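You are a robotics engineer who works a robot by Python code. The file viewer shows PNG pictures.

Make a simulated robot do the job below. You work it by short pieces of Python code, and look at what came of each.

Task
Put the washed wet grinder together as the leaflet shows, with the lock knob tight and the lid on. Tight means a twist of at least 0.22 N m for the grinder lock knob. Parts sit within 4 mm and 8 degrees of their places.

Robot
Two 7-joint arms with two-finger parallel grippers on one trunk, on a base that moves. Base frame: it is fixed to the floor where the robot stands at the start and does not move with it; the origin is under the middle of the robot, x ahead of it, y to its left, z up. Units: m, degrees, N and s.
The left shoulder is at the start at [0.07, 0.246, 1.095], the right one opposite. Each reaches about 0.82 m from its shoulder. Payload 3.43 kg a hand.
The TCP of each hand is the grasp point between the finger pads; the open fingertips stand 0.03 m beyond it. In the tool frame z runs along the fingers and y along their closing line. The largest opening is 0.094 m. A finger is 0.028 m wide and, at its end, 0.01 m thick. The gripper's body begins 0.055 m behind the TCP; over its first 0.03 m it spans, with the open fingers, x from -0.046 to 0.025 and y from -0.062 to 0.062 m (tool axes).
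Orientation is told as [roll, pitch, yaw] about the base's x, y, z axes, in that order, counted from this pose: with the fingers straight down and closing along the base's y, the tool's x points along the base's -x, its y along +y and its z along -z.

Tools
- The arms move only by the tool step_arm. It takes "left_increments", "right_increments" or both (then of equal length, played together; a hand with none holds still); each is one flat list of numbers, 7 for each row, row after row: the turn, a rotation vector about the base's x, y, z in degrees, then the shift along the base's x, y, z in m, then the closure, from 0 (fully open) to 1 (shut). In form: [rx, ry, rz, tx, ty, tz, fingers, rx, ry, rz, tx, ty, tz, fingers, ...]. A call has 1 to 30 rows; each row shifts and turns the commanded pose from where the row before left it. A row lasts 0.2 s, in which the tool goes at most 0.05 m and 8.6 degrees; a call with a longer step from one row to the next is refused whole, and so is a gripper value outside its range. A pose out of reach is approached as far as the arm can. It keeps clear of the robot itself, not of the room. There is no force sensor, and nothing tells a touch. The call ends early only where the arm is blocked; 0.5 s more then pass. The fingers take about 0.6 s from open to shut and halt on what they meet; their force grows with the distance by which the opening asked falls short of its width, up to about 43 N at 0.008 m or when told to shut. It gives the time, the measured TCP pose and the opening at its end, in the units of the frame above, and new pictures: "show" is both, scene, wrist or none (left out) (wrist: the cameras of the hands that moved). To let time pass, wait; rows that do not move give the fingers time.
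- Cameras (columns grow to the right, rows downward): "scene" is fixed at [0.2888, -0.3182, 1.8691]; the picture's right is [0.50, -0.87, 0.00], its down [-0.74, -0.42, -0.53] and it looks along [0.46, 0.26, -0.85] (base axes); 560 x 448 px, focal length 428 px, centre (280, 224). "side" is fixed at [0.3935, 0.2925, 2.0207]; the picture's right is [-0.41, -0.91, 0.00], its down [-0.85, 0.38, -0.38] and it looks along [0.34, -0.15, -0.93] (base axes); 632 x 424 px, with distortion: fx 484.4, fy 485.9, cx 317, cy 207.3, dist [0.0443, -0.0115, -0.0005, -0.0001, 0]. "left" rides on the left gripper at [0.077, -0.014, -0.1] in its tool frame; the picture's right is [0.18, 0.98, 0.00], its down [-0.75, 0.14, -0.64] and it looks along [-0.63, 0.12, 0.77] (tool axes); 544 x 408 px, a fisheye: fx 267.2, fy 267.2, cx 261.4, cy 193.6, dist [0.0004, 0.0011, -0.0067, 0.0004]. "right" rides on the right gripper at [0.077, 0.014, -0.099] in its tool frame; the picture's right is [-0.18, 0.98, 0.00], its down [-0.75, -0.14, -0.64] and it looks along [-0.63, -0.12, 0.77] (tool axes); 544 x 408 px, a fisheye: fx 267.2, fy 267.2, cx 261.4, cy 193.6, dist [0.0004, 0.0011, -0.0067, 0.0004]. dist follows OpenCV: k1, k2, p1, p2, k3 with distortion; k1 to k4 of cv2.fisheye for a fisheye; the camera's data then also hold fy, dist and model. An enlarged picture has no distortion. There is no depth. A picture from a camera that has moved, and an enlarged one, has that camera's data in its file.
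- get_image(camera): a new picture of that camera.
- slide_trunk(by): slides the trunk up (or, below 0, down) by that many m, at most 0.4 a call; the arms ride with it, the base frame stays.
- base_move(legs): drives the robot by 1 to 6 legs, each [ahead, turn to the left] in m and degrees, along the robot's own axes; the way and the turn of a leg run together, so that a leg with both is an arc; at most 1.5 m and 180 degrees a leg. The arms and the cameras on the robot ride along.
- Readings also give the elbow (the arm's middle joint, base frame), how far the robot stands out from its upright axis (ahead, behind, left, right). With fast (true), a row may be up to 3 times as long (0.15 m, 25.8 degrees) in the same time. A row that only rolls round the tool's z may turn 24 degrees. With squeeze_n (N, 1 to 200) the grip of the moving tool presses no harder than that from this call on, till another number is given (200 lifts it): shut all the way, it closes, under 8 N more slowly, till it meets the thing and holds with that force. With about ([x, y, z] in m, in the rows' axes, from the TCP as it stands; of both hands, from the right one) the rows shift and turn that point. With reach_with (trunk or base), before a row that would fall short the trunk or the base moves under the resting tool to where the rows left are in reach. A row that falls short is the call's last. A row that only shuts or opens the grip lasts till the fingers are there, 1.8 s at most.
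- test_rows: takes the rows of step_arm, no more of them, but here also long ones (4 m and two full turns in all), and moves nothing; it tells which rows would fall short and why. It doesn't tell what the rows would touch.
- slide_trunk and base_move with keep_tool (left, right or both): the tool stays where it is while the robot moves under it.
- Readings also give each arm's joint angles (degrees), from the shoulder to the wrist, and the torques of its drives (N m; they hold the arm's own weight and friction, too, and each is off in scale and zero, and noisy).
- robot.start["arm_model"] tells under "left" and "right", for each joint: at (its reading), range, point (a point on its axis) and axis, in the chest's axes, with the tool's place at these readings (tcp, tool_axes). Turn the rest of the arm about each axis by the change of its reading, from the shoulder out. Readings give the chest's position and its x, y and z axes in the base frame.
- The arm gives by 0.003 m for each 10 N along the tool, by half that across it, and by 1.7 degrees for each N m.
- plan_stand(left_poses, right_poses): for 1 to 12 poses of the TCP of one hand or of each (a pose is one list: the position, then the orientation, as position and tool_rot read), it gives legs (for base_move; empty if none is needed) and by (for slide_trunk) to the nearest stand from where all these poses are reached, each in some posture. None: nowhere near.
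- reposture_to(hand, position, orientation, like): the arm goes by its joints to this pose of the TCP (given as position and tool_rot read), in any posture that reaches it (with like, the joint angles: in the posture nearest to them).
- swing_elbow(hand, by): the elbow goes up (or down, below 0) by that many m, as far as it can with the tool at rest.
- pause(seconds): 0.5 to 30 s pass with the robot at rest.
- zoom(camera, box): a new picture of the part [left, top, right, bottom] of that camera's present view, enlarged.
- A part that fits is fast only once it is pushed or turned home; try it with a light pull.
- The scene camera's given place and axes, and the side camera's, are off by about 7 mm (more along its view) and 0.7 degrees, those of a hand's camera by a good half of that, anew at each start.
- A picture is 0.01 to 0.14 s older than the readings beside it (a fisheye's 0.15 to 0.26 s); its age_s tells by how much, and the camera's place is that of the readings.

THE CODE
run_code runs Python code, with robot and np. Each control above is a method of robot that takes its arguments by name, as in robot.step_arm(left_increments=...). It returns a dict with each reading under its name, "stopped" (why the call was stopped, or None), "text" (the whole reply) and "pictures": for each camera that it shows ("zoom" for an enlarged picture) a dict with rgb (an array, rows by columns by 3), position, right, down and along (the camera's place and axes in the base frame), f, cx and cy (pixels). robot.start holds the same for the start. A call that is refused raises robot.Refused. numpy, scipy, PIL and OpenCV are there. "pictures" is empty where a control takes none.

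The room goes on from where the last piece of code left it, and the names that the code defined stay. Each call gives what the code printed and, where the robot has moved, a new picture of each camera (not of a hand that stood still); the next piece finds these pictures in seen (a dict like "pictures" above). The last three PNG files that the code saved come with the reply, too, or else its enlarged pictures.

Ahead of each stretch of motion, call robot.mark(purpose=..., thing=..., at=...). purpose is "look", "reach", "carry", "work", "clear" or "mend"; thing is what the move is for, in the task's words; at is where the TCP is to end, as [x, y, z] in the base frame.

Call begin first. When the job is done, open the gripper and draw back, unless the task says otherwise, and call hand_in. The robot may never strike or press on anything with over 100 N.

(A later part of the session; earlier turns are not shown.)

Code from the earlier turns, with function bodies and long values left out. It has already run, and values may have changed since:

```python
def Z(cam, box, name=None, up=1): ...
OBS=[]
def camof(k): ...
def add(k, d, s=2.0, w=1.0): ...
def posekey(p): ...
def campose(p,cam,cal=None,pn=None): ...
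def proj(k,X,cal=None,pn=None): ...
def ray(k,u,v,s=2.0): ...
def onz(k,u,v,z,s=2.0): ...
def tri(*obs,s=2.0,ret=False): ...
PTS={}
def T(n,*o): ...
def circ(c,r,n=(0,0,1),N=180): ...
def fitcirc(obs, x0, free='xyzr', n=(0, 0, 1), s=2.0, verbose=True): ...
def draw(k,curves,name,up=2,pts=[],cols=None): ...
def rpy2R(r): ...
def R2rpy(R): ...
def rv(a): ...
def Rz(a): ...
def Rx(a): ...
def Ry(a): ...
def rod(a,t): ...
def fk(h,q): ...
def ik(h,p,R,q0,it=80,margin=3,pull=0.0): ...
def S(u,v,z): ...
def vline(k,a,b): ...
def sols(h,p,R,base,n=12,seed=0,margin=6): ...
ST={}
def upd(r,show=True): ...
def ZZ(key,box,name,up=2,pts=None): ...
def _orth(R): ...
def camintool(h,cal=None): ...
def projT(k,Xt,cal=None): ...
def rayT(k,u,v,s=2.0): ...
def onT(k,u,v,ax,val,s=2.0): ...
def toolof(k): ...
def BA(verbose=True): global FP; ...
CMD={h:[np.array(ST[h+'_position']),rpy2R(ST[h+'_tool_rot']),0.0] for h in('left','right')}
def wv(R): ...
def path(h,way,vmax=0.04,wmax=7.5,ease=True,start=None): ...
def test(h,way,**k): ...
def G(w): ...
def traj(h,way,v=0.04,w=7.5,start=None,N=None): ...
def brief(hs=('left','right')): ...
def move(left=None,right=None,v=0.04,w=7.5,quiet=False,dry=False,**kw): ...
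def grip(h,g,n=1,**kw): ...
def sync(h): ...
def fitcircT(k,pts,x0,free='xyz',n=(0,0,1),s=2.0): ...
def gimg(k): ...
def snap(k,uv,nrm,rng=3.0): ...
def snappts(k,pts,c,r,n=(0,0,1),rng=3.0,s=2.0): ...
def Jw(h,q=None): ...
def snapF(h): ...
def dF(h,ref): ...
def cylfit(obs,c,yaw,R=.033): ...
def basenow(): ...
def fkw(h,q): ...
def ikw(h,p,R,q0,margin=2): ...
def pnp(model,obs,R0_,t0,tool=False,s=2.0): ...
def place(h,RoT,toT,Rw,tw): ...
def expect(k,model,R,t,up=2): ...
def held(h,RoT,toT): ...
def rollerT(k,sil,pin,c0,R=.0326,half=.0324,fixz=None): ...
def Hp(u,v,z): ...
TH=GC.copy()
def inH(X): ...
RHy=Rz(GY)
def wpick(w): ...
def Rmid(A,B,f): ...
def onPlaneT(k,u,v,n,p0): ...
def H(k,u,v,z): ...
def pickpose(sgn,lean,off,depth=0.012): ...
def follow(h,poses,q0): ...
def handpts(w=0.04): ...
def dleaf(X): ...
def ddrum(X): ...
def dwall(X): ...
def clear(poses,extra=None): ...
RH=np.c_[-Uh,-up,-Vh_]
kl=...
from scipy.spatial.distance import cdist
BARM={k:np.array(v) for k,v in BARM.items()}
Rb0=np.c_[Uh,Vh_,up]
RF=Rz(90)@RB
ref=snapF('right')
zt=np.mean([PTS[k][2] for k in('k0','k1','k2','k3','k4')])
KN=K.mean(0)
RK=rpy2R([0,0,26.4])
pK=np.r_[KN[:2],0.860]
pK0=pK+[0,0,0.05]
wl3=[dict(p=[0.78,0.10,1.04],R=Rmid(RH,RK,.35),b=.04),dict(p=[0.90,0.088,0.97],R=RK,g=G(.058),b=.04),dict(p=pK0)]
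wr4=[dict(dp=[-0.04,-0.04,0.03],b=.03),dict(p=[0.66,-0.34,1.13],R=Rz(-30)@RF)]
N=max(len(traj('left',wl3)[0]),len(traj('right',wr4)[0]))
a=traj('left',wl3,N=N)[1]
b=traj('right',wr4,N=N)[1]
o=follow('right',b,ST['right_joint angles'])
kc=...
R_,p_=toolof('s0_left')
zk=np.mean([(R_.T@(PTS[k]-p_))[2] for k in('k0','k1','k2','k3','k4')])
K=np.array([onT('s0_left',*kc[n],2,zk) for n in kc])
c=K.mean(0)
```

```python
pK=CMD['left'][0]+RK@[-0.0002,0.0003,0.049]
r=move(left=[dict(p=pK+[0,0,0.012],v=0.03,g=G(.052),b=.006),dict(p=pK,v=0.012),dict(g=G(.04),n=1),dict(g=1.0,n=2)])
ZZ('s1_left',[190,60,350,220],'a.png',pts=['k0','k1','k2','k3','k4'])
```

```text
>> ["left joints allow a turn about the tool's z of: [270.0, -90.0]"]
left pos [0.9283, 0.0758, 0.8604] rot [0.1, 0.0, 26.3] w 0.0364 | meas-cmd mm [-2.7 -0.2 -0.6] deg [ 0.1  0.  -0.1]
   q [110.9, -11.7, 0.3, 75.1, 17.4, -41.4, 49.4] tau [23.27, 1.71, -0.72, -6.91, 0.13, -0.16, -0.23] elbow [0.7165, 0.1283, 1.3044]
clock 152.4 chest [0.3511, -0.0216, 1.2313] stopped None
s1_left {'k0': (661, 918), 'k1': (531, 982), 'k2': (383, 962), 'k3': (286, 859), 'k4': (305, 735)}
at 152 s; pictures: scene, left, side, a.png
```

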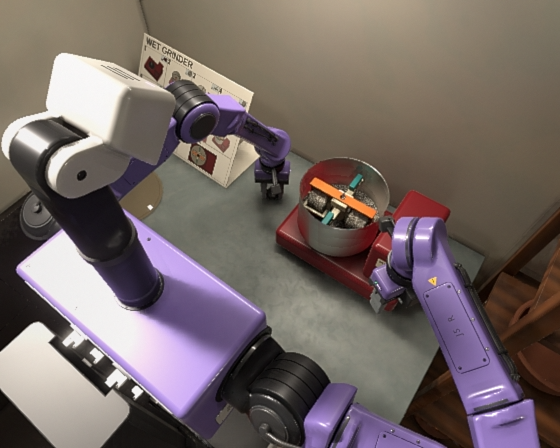

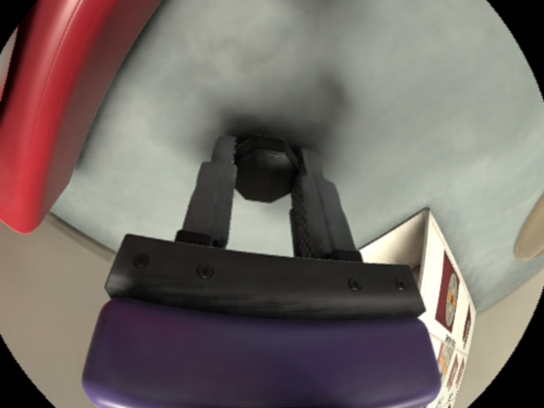

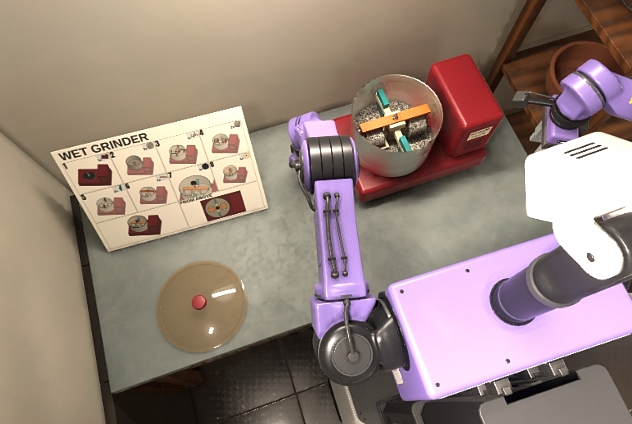

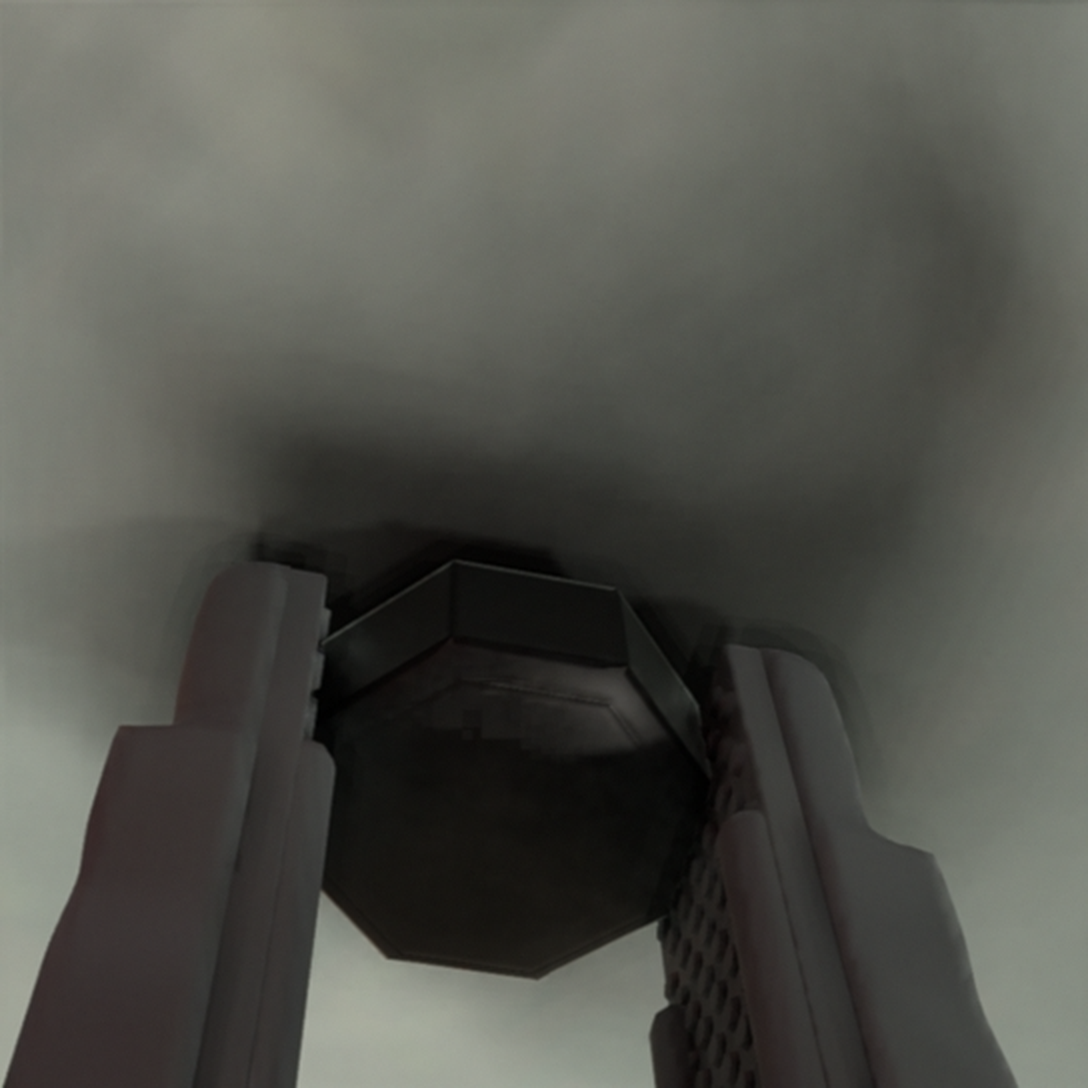

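```python
def octp(a,z): return np.array([.02*np.cos(np.radians(a)),.02*np.sin(np.radians(a)),z])
KM={'k5':octp(-22.5,0),'k6':octp(22.5,0),'k1':octp(157.5,0),'k2':octp(-157.5,0),'k5b':octp(-22.5,.014),'k6b':octp(22.5,.014)}
RkT,tkT=pnp(KM,{'s1_left':{'k5':(453,638),'k6':(628,667),'k1':(539,979),'k2':(387,958),'k5b':(455,561),'k6b':(617,588)}},np.eye(3),np.array([0,0,.018]),tool=True)
print(np.round(tkT*1000,1),np.round(wv(RkT),2))
for z in(.017,.018,.019):
    K=np.array([onT('s1_left',*uv,2,z) for uv in[(453,638),(628,667),(539,979),(387,958)]]); print(z,np.round(K.mean(0)*1000,1),np.round(np.linalg.norm(K-K.mean(0),axis=1)*1000,1))
TIP=PTS['tip'].copy()
for psi in(95,105,115):
    RS=rpy2R([0,0,psi]); 
    w5=[dict(dp=[0,0,.04],b=.02),dict(p=[0.925,0.06,1.07],R=Rmid(RK,RS,.25),b=.05),dict(p=[0.905,-0.09,1.115],R=Rmid(RK,RS,.85),b=.03),dict(p=[TIP[0],TIP[1],1.108],R=RS)]
    t=traj('left',w5)[1]; o=follow('left',t,ST['left_joint angles']); print(psi,np.round(o[-1][0]),max(e for q,e in o),np.round(fkw('left',o[-1][0])[2][3],3),clear(t[3:],np.array([[0,0,.042]])))
    q,e=ikw('left',[TIP[0],TIP[1],1.05],RS,o[-1][0]); print(np.round(q))
```

```text
pnp rms px 0.21 max 0.5
[-2.1  0.2 17.8] [ 0.14  0.21 -0.09]
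0.017 [-1.5  0.1 17. ] [19.8 19.8 19.8 19.9]
0.018 [-2.3  0.3 18. ] [20.  20.  20.  20.1]
0.019 [-3.   0.4 19. ] [20.1 20.2 20.1 20.2]
95 [129. -21.  28.  56.  15. -84. 162.] 5.724653112296339e-05 [0.657 0.074 1.379] {'leaflet': np.float64(70.0), 'drum': np.float64(23.0), 'wall': np.float64(105.0), 'table': np.float64(93.0)}
[123. -21.  28.  58.   8. -77. 161.]
105 [130. -21.  26.  57.  16. -83. 170.] 0.003683220047038397 [0.654 0.074 1.382] {'leaflet': np.float64(71.0), 'drum': np.float64(22.0), 'wall': np.float64(104.0), 'table': np.float64(94.0)}
[124. -21.  27.  58.   9. -76. 170.]
115 [134. -21.  22.  63.  22. -76. 170.] 0.021358907340242005 [0.644 0.077 1.397] {'leaflet': np.float64(72.0), 'drum': np.float64(20.0), 'wall': np.float64(99.0), 'table': np.float64(94.0)}
[128. -21.  23.  63.  16. -70. 170.]
at 152 s; pictures: none, as the robot has not moved
```

```python
KT=np.array([-0.0021,0.0002,0.0])
PSI0=88; RS=rpy2R([0,0,PSI0])
pS0=np.r_[TIP[:2],1.106]-RS@KT
w5=[dict(dp=[0,0.003,.04],b=.02,v=.03),dict(p=[0.925,0.07,1.085],R=Rmid(RK,RS,.25),b=.05),dict(p=[0.905,-0.09,1.115],R=Rmid(RK,RS,.85),b=.03),dict(p=pS0,R=RS)]
print(clear(traj('left',w5)[1][3:],np.array([[0,0,.042]])))
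robot.mark(purpose='carry',thing='lock knob',at=[round(TIP[0],3),round(TIP[1],3),1.055])
if move(left=w5,dry=True):
    r=move(left=w5)
    ZZ('s2_left',[190,60,350,220],'a.png',pts=['tip','gFL','gFR','gNL','gNR'])
    ZZ('s2_scene',[315,160,375,220],'b.png',pts=['tip','gFL','gFR','gNL','gNR'])
    ZZ('s2_side',[365,80,425,140],'c.png',pts=['tip','gFL','gFR','gNL','gNR'])
```

```text
{'leaflet': np.float64(61.0), 'drum': np.float64(29.0), 'wall': np.float64(106.0), 'table': np.float64(82.0)}
14 rows: every row is in reach
>> ["left joints allow a turn about the tool's z of: [360.0, 0.0]"]
left pos [0.8989, -0.1455, 1.1069] rot [-0.1, 0.2, 87.8] w 0.0364 | meas-cmd mm [-0.5  1.1  0.9] deg [-0.2 -0.1 -0.2]
   q [127.2, -18.3, 32.3, 56.4, 7.9, -83.8, 157.7] tau [21.57, 8.33, 1.97, -9.67, 0.1, -0.13, -0.2] elbow [0.6657, 0.0824, 1.3804]
clock 157.6 chest [0.3519, -0.0211, 1.2364] stopped None
s2_left {'tip': (496, 522), 'gFL': (319, 536), 'gFR': (380, 245), 'gNL': (597, 600), 'gNR': (689, 323)}
s2_scene {'tip': (546, 491), 'gFL': (489, 444), 'gFR': (696, 559), 'gNL': (362, 602), 'gNR': (571, 722)}
s2_side {'tip': (655, 467), 'gFL': (486, 482), 'gFR': (700, 420), 'gNL': (572, 672), 'gNR': (789, 609)}
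at 158 s; pictures: scene, left, side, a.png, b.png, c.png
```

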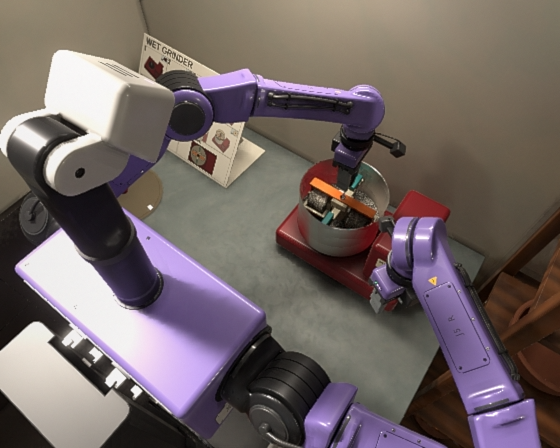

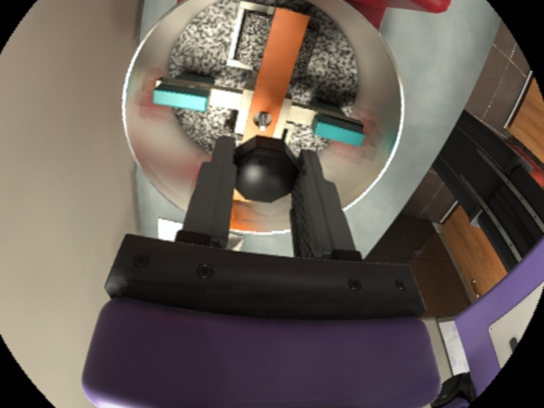

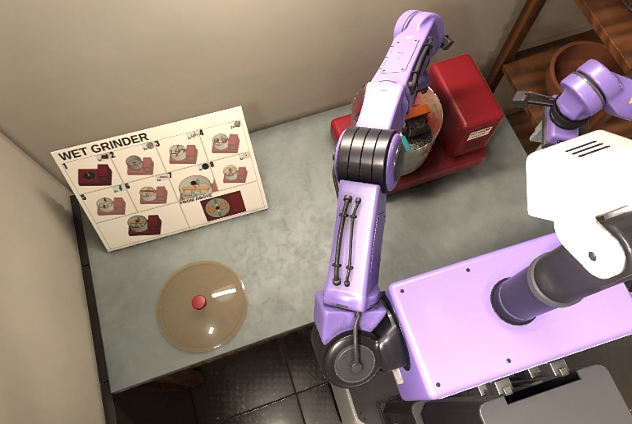

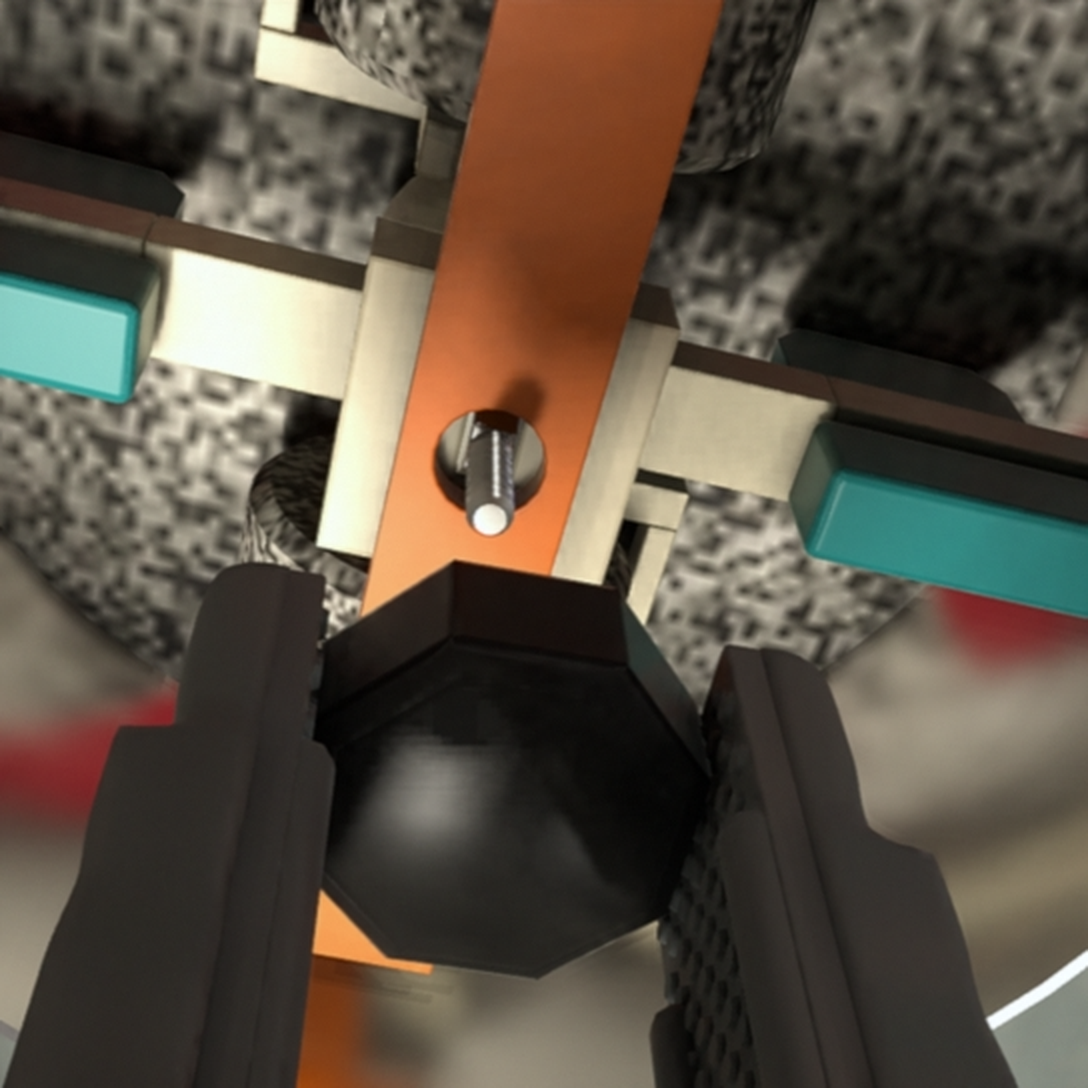

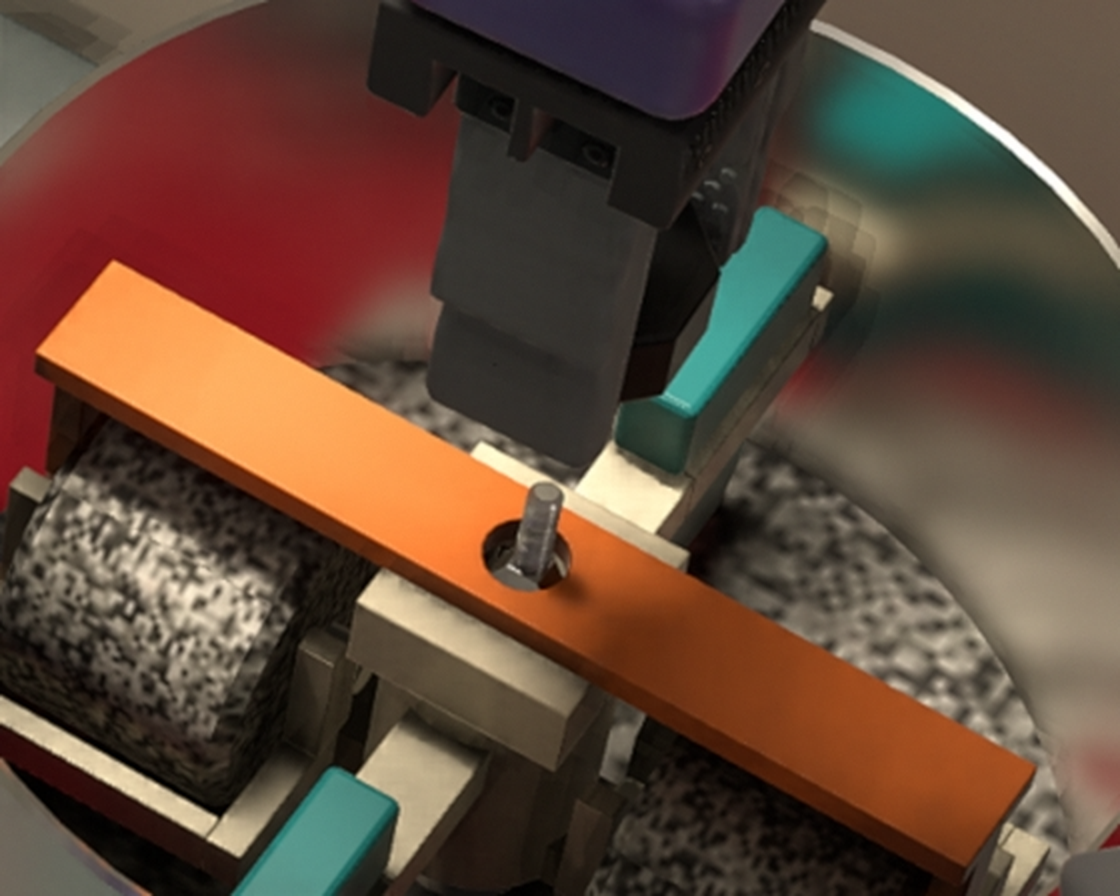

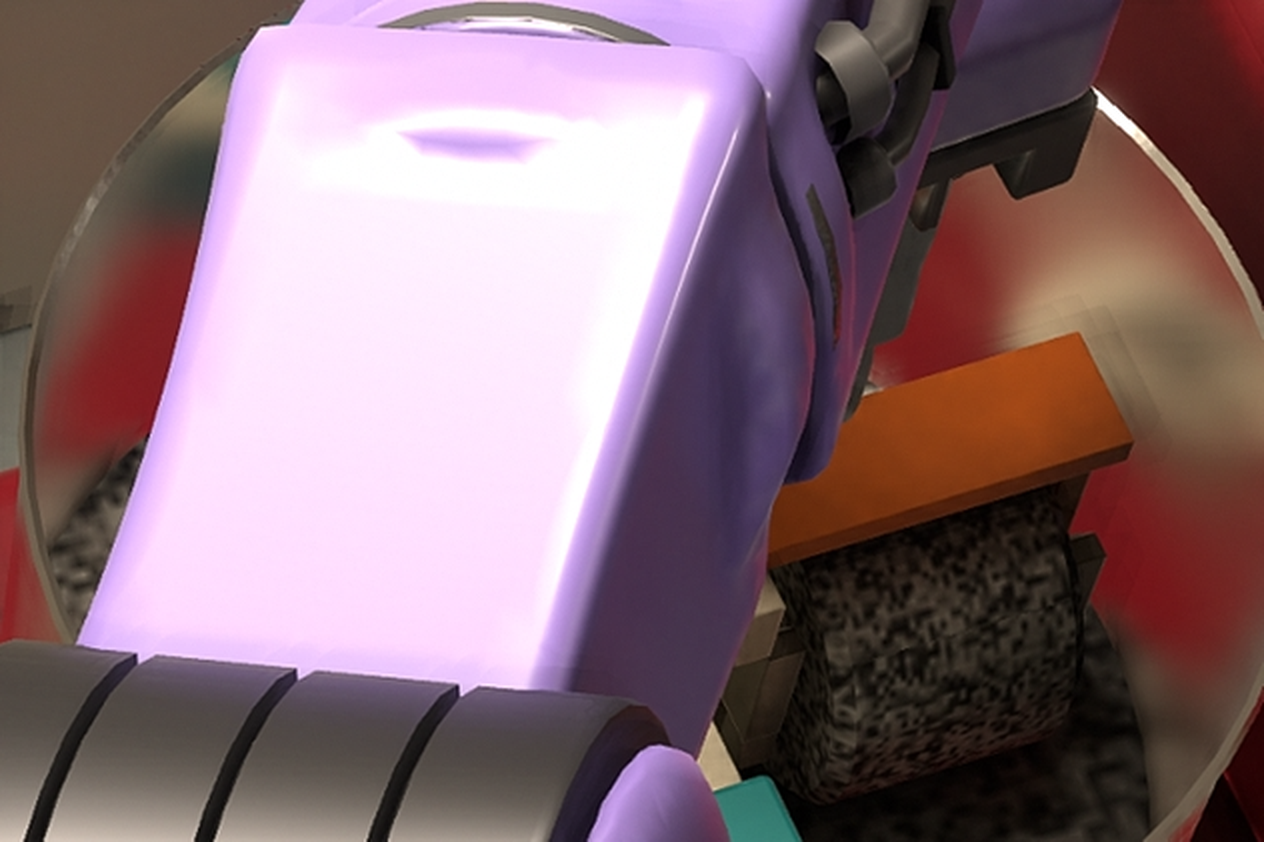

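```python
HM={'tip':np.array([0,0,0.0246]),'FL':np.array([.02,.02,0]),'FR':np.array([.02,-.02,0]),'NR':np.array([-.02,-.02,0]),'hole':np.array([0,0,.006])}
R_,p_=toolof('s2_left')
Rh_,th_=pnp(HM,{'s2_left':{'tip':(489,518),'FL':(317,544),'FR':(371,256),'NR':(679,328),'hole':(490,463)}},R_.T@RHy,R_.T@(TH-p_),tool=True)
print('tip in tool',np.round(1000*(Rh_@HM['tip']+th_),1),'axis',np.round(Rh_[:,2],3))
for z in(.077,.078,.079,.080): print(np.round(1000*onT('s2_left',489,518,2,z),1))
for z in(.102,.103,.104):
    B=np.array([onT('s2_left',*uv,2,z) for uv in[(317,544),(371,256),(679,328)]]); print(z,np.round(1000*np.linalg.norm(B[1]-B[0]),1),np.round(1000*np.linalg.norm(B[1]-B[2]),1),np.round(500*(B[0]+B[2]),1))
# the knob's lower corners in the scene picture
Rc,pc=CMD['left'][1],np.array(ST['left_position'])
for a in(-22.5,22.5,67.5): print(a,np.round(2*proj('s2_scene',pc+Rc@(tkT+octp(a,.014)))),np.round(2*proj('s2_scene',pc+Rc@(tkT+octp(a,0)))))
```

```text
pnp rms px 0.71 max 1.8
tip in tool [-1.3 -0.6 78.7] axis [ 0.03  -0.016 -0.999]
[-0.4 -0.8 77. ]
[-0.8 -0.7 78. ]
[-1.3 -0.6 79. ]
[-1.8 -0.5 80. ]
0.102 39.8 39.7 [ -1.3  -0.4 102. ]
0.103 40.0 39.9 [ -1.7  -0.3 103. ]
0.104 40.2 40.1 [ -2.2  -0.3 104. ]
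-22.5 [708. 327.] [723. 271.]
22.5 [663. 393.] [677. 338.]
67.5 [568. 411.] [581. 355.]
at 158 s; pictures: none, as the robot has not moved
```

```python
ref=snapF('left')
pT=CMD['left'][0]+RS@[0.0008,-0.0008,0.0373]   # boss just at the stud's tip
r=move(left=[dict(p=pT+[0,0,0.008],v=0.02),dict(p=pT+[0,0,-0.002],v=0.005)]); F=dF('left',ref)
ZZ('s3_left',[190,60,350,220],'a.png',pts=['tip','gFL','gFR','gNL','gNR'])
ZZ('s3_scene',[315,160,375,220],'b.png',pts=['tip','gFL','gFR','gNL','gNR'])
```

```text
>> ["left joints allow a turn about the tool's z of: [360.0, 0.0]"]
left pos [0.8994, -0.1469, 1.0673] rot [-0.1, 0.2, 87.8] w 0.0364 | meas-cmd mm [-0.8  0.5  0.6] deg [-0.2 -0.1 -0.2]
   q [123.9, -19.5, 30.2, 57.3, 6.1, -78.4, 155.8] tau [22.84, 7.89, 1.94, -8.73, 0.09, -0.17, -0.25] elbow [0.672, 0.0772, 1.3646]
clock 158.8 chest [0.3521, -0.0212, 1.2364] stopped None
   dtau [ 1.27 -0.44 -0.03  0.94 -0.01 -0.04 -0.05] ext force change [ 0.8 -0.5  0.3]
s3_left {'tip': (498, 703), 'gFL': (294, 693), 'gFR': (362, 375), 'gNL': (612, 762), 'gNR': (722, 462)}
s3_scene {'tip': (546, 491), 'gFL': (489, 444), 'gFR': (696, 559), 'gNL': (362, 602), 'gNR': (571, 722)}
at 159 s; pictures: scene, left, side, a.png, b.png
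```

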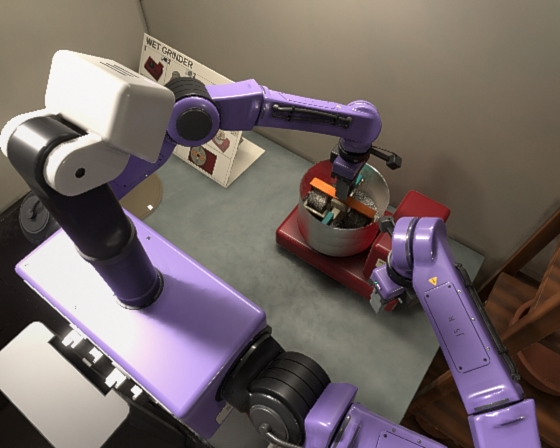

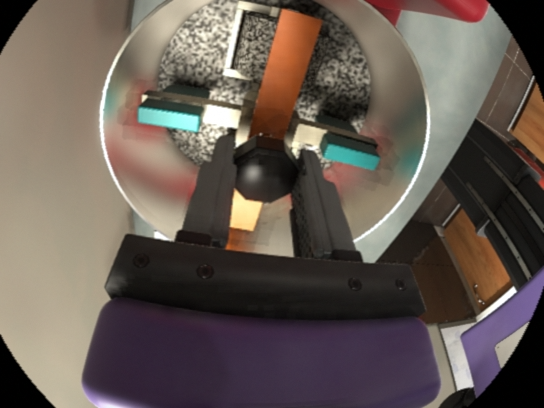

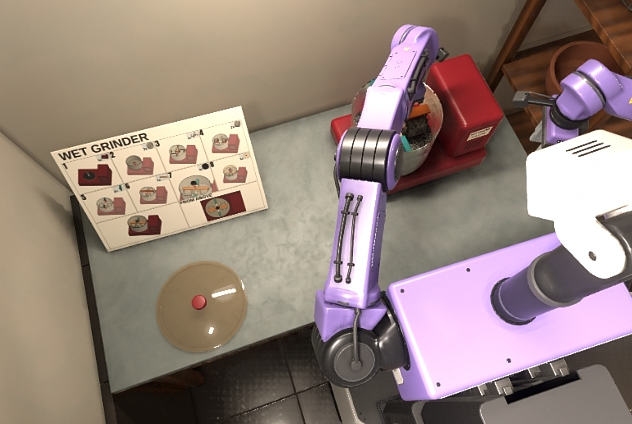

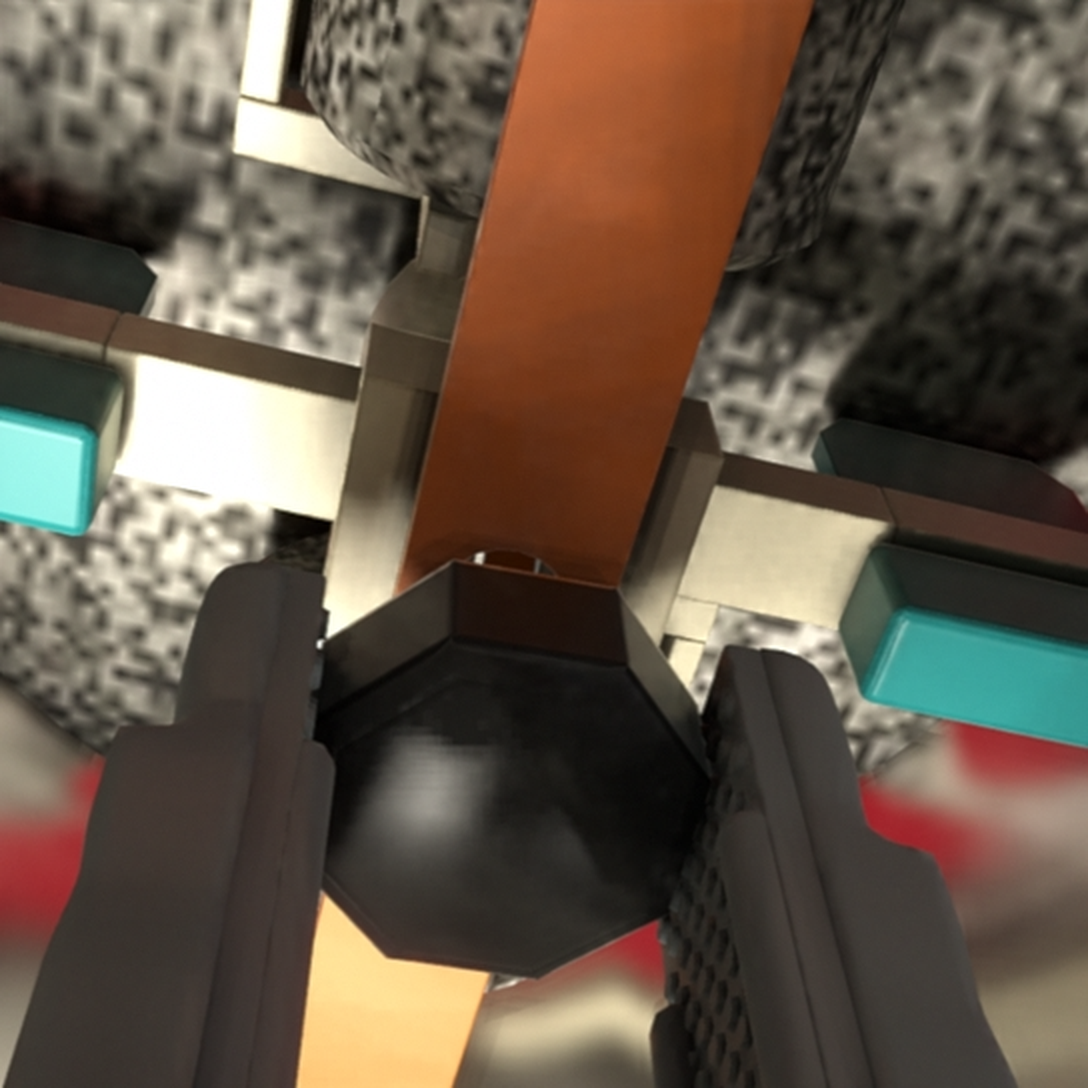

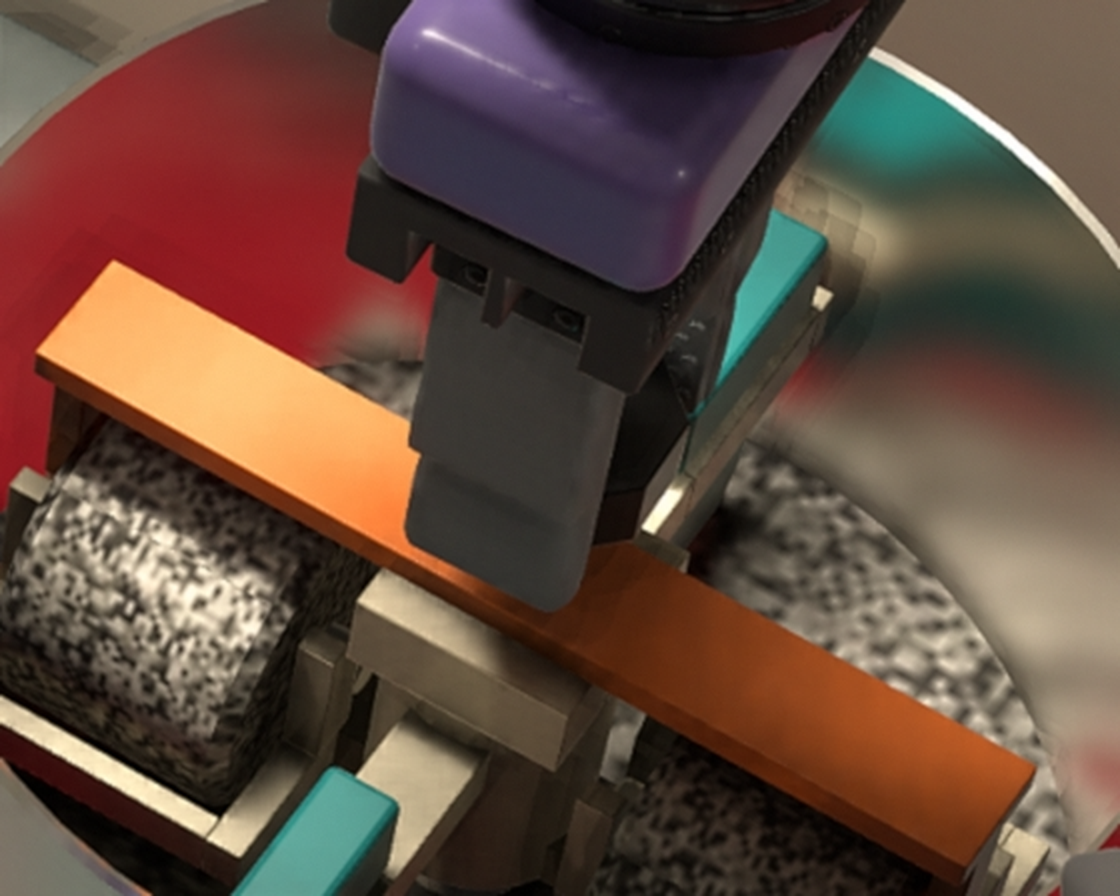

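```python
for d in(0.007,0.011,0.0145,0.0175):
    r=move(left=[dict(p=pT+[0,0,-d],v=0.003)],quiet=True); F=dF('left',ref)
    print(d,ST['left_position'],np.round(1000*(np.array(ST['left_position'])-CMD['left'][0]),1),ST['left_tool_rot'])
    if np.linalg.norm(F)>3: break
ZZ('s4_left',[190,60,350,220],'a.png',pts=['tip','gFL','gFR','gNL','gNR'])
ZZ('s4_scene',[315,160,375,220],'b.png',pts=['tip','gFL','gFR','gNL','gNR'])
```

```text
>> ["left joints allow a turn about the tool's z of: [360.0, 0.0]"]
   dtau [ 0.46 -0.8  -0.22  0.07 -0.04 -0.04  0.01] ext force change [ 0.  -0.3 -0. ]
0.007 [0.8985, -0.1462, 1.0632] [-1.7  1.2  1.5] [-0.1, 0.1, 87.7]
>> ["left joints allow a turn about the tool's z of: [360.0, 0.0]"]
   dtau [ 0.67 -1.18 -0.17  0.41 -0.13  0.12 -0.07] ext force change [-0.7  0.3  1.2]
0.011 [0.9, -0.1463, 1.0573] [-0.2  1.1 -0.4] [-0.1, 0.1, 87.8]
>> ["left joints allow a turn about the tool's z of: [360.0, 0.0]"]
   dtau [ 0.44 -1.49 -0.01 -0.49  0.08  0.25  0.08] ext force change [-0.8  1.4  0.2]
0.0145 [0.8995, -0.147, 1.055] [-0.7  0.4  0.8] [-0.1, 0.1, 87.8]
>> ["left joints allow a turn about the tool's z of: [360.0, 0.0]"]
   dtau [-3.54 -2.59 -0.06  2.74  0.09  0.17 -0.04] ext force change [0.3 1.1 8.6]
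0.0175 [0.8995, -0.147, 1.055] [-0.7  0.4  3.8] [-0.1, 0.1, 87.9]
s4_left {'tip': (490, 765), 'gFL': (278, 745), 'gFR': (347, 417), 'gNL': (612, 816), 'gNR': (729, 507)}
s4_scene {'tip': (546, 491), 'gFL': (489, 444), 'gFR': (696, 559), 'gNL': (362, 602), 'gNR': (571, 722)}
at 161 s; pictures: scene, left, side, a.png, b.png
```

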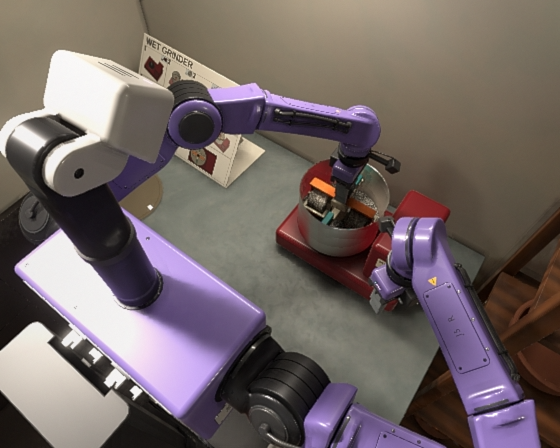

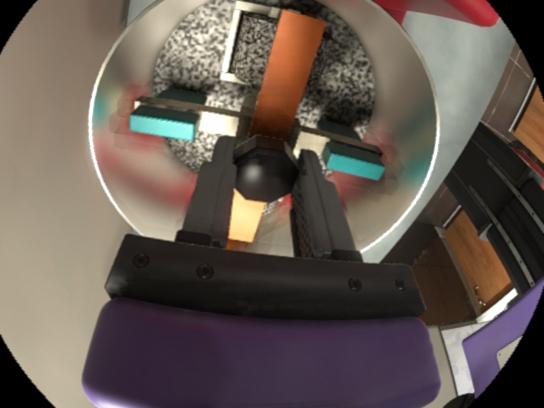

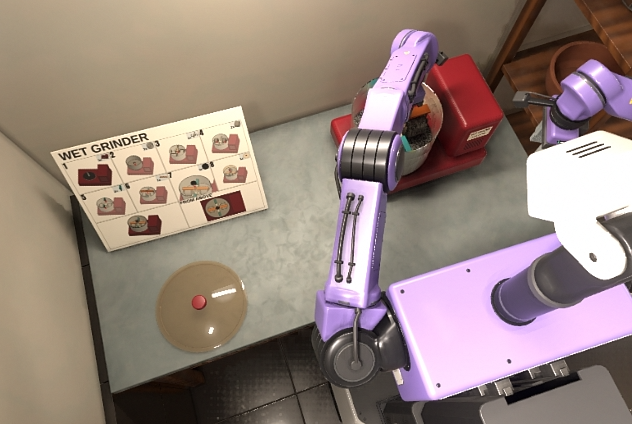

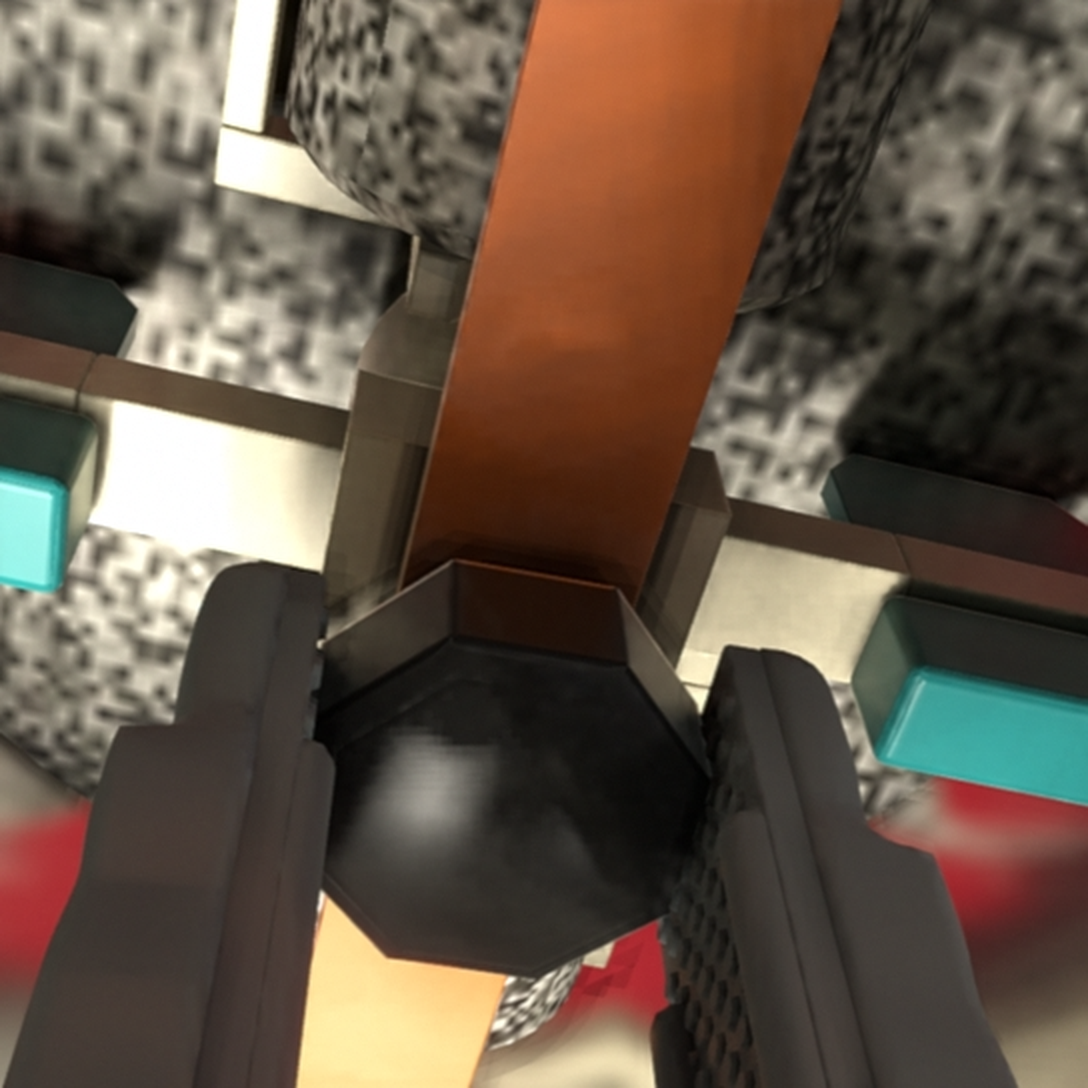

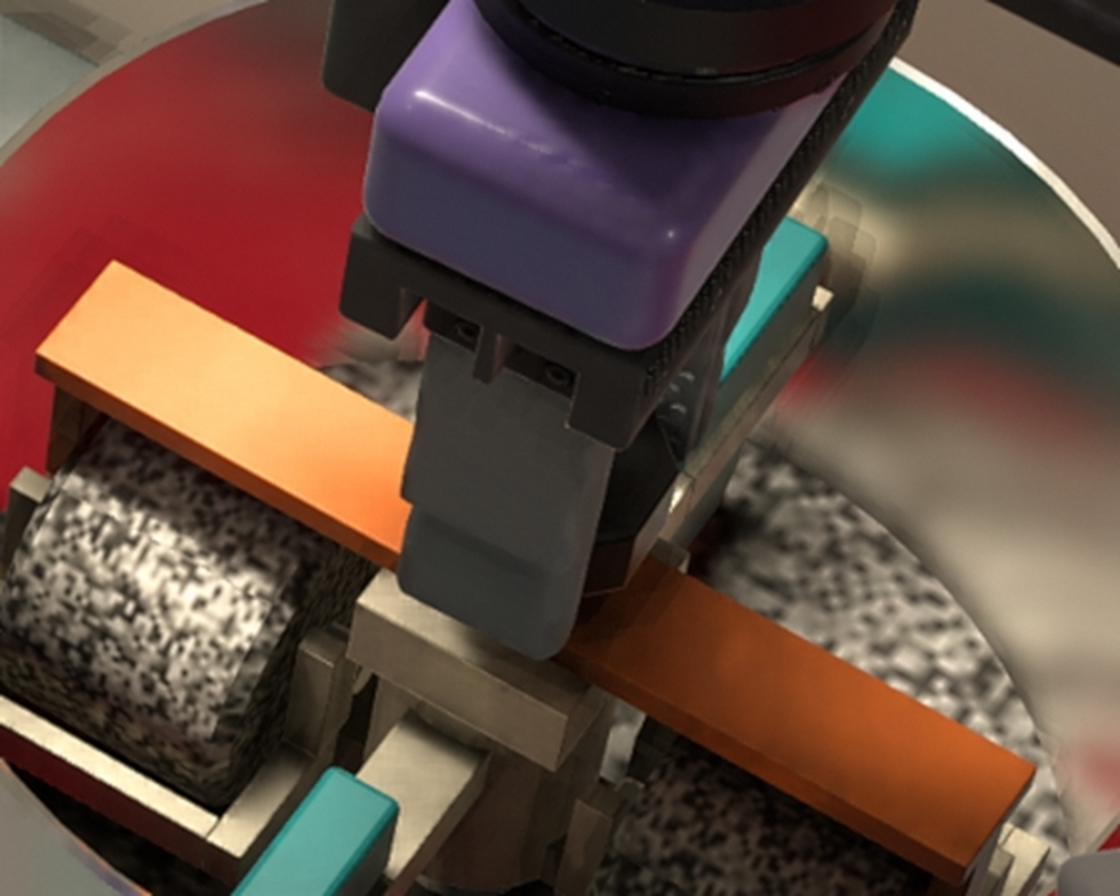

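```python
def turn(deg,step=20,**kw):
    n=int(np.ceil(abs(deg)/step-1e-9)); p,R,g=CMD['left']; ab=R@KT
    rows=[[0,0,-deg/n,0,0,0,g]]*n
    r=upd(robot.step_arm(left_increments=np.ravel(rows).tolist(),about=ab.tolist(),**kw),False)
    R2=Rz(-deg)@R; CMD['left']=[p+ab-R2@KT,R2,g]
    if r['stopped']: print('STOPPED',r['stopped'],r['text'])
    brief(['left']); return r
robot.mark(purpose='work',thing='lock knob',at=np.round(CMD['left'][0],3).tolist())
try:
    r=turn(120,squeeze_n=18); dF('left',ref)
except robot.Refused as e: print('refused',e)
ZZ('s5_left',[150,20,390,260],'a.png',pts=['gFL','gFR','gNL','gNR'])
ZZ('s5_scene',[315,160,375,220],'b.png',pts=['tip','gFL','gFR','gNL','gNR'])
```

```text
left pos [0.8971, -0.1451, 1.0547] rot [-0.2, -0.3, -31.8] w 0.0365 | meas-cmd mm [-1.1 -0.7  3.5] deg [-0.3 -0.1  0.2]
   q [111.5, -6.8, 55.6, 58.6, -25.6, -86.6, 52.8] tau [18.42, 4.05, 4.43, -4.08, 0.18, -0.29, -0.29] elbow [0.712, 0.1269, 1.3253]
clock 163.2 chest [0.3521, -0.0211, 1.2355] stopped None
   dtau [-3.15 -4.28  2.46  5.59  0.08 -0.16 -0.09] ext force change [6.4 0.3 4.7]
s5_left {'gFL': (630, 711), 'gFR': (434, 754), 'gNL': (588, 520), 'gNR': (364, 577)}
s5_scene {'tip': (546, 491), 'gFL': (489, 444), 'gFR': (696, 559), 'gNL': (362, 602), 'gNR': (571, 722)}
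at 163 s; pictures: scene, left, side, a.png, b.png
```

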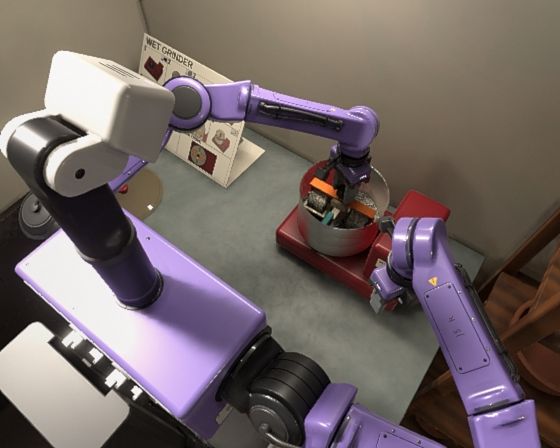

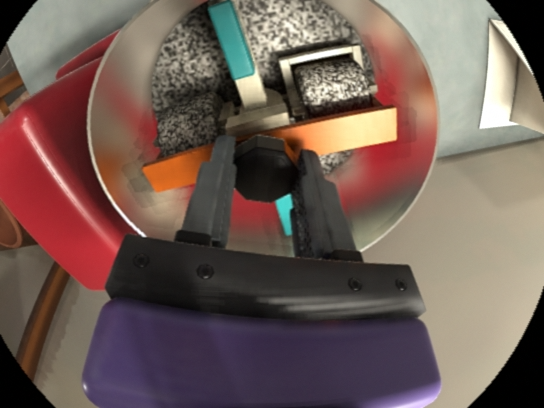

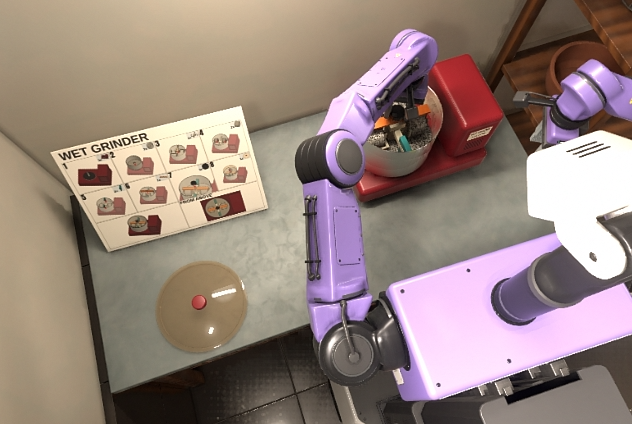

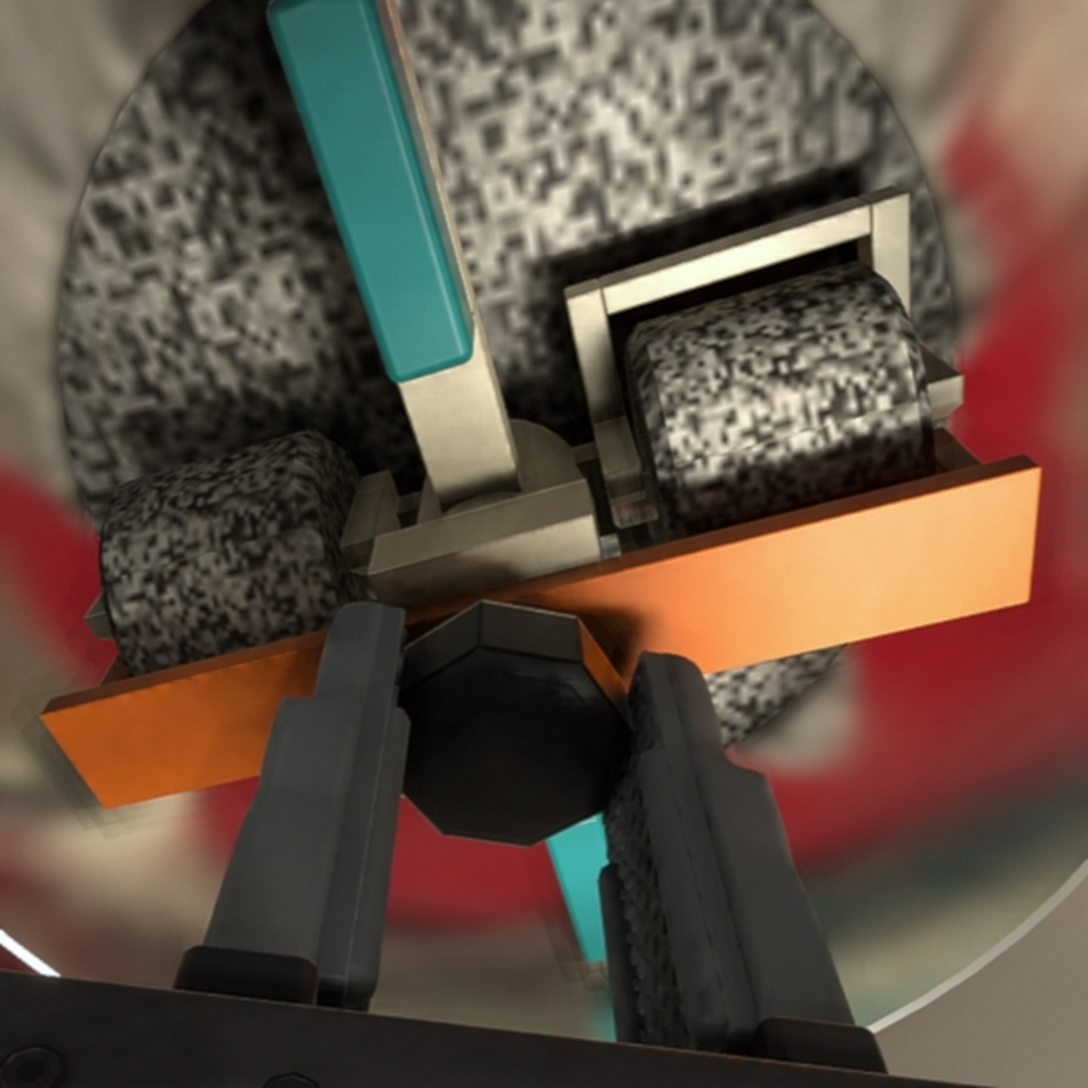

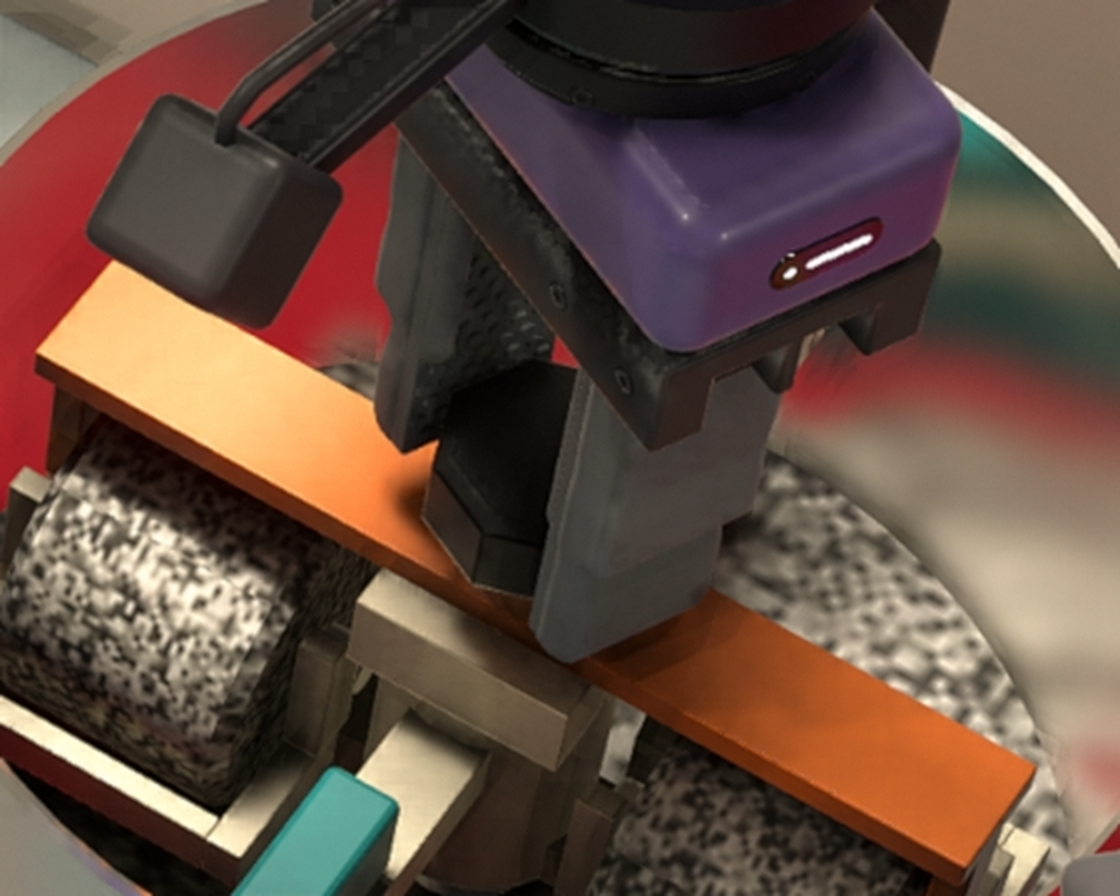

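```python
R_,p_=toolof('s5_left')
Rq,tq=pnp(BARM,{'s5_left':{'eAp':(42,714),'eAm':(106,808),'eBp':(1042,467),'eBm':(1030,601)}},R_.T@Rz(90)@Rb0,R_.T@(Hp(0,0,1.009)-p_),tool=True)
print(np.round(tq*1000,1),np.round(Rq[:,2],3))
Rk2,tk2=pnp(KM,{'s5_left':{'k5':(479,648),'k6':(581,664),'k1':(529,845),'k2':(441,834),'k5b':(482,601),'k6b':(577,615)}},np.eye(3),np.array([0,0,.018]),tool=True)
print(np.round(tk2*1000,1),np.round(wv(Rk2),2))
for k in('s4_left','s3_left'):
    for z in(.050,.052,.054,.064,.066):
        pts={'s4_left':[(353,421),(728,511)],'s3_left':[(364,379),(722,459)]}[k]
        B=np.array([onT(k,*uv,2,z) for uv in pts]); print(k,z,np.round(1000*np.linalg.norm(B[1]-B[0]),2),np.round(500*(B[0]+B[1]),1))
```

```text
pnp rms px 0.45 max 0.8
[-0.7  1.2 44.8] [-0.004  0.    -1.   ]
pnp rms px 0.42 max 0.8
[-2.3  0.  18.1] [-0.16  1.31 -0.18]
s4_left 0.05 38.97 [18.9  0.9 50. ]
s4_left 0.052 39.48 [18.   1.2 52. ]
s4_left 0.054 39.99 [17.2  1.4 54. ]
s4_left 0.064 42.55 [12.8  2.7 64. ]
s4_left 0.066 43.06 [12.   2.9 66. ]
s3_left 0.05 36.29 [23.7  0.1 50. ]
s3_left 0.052 36.76 [22.9  0.3 52. ]
s3_left 0.054 37.24 [22.1  0.5 54. ]
s3_left 0.064 39.62 [18.1  1.7 64. ]
s3_left 0.066 40.1 [17.3  2.  66. ]
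at 163 s; pictures: none, as the robot has not moved
```

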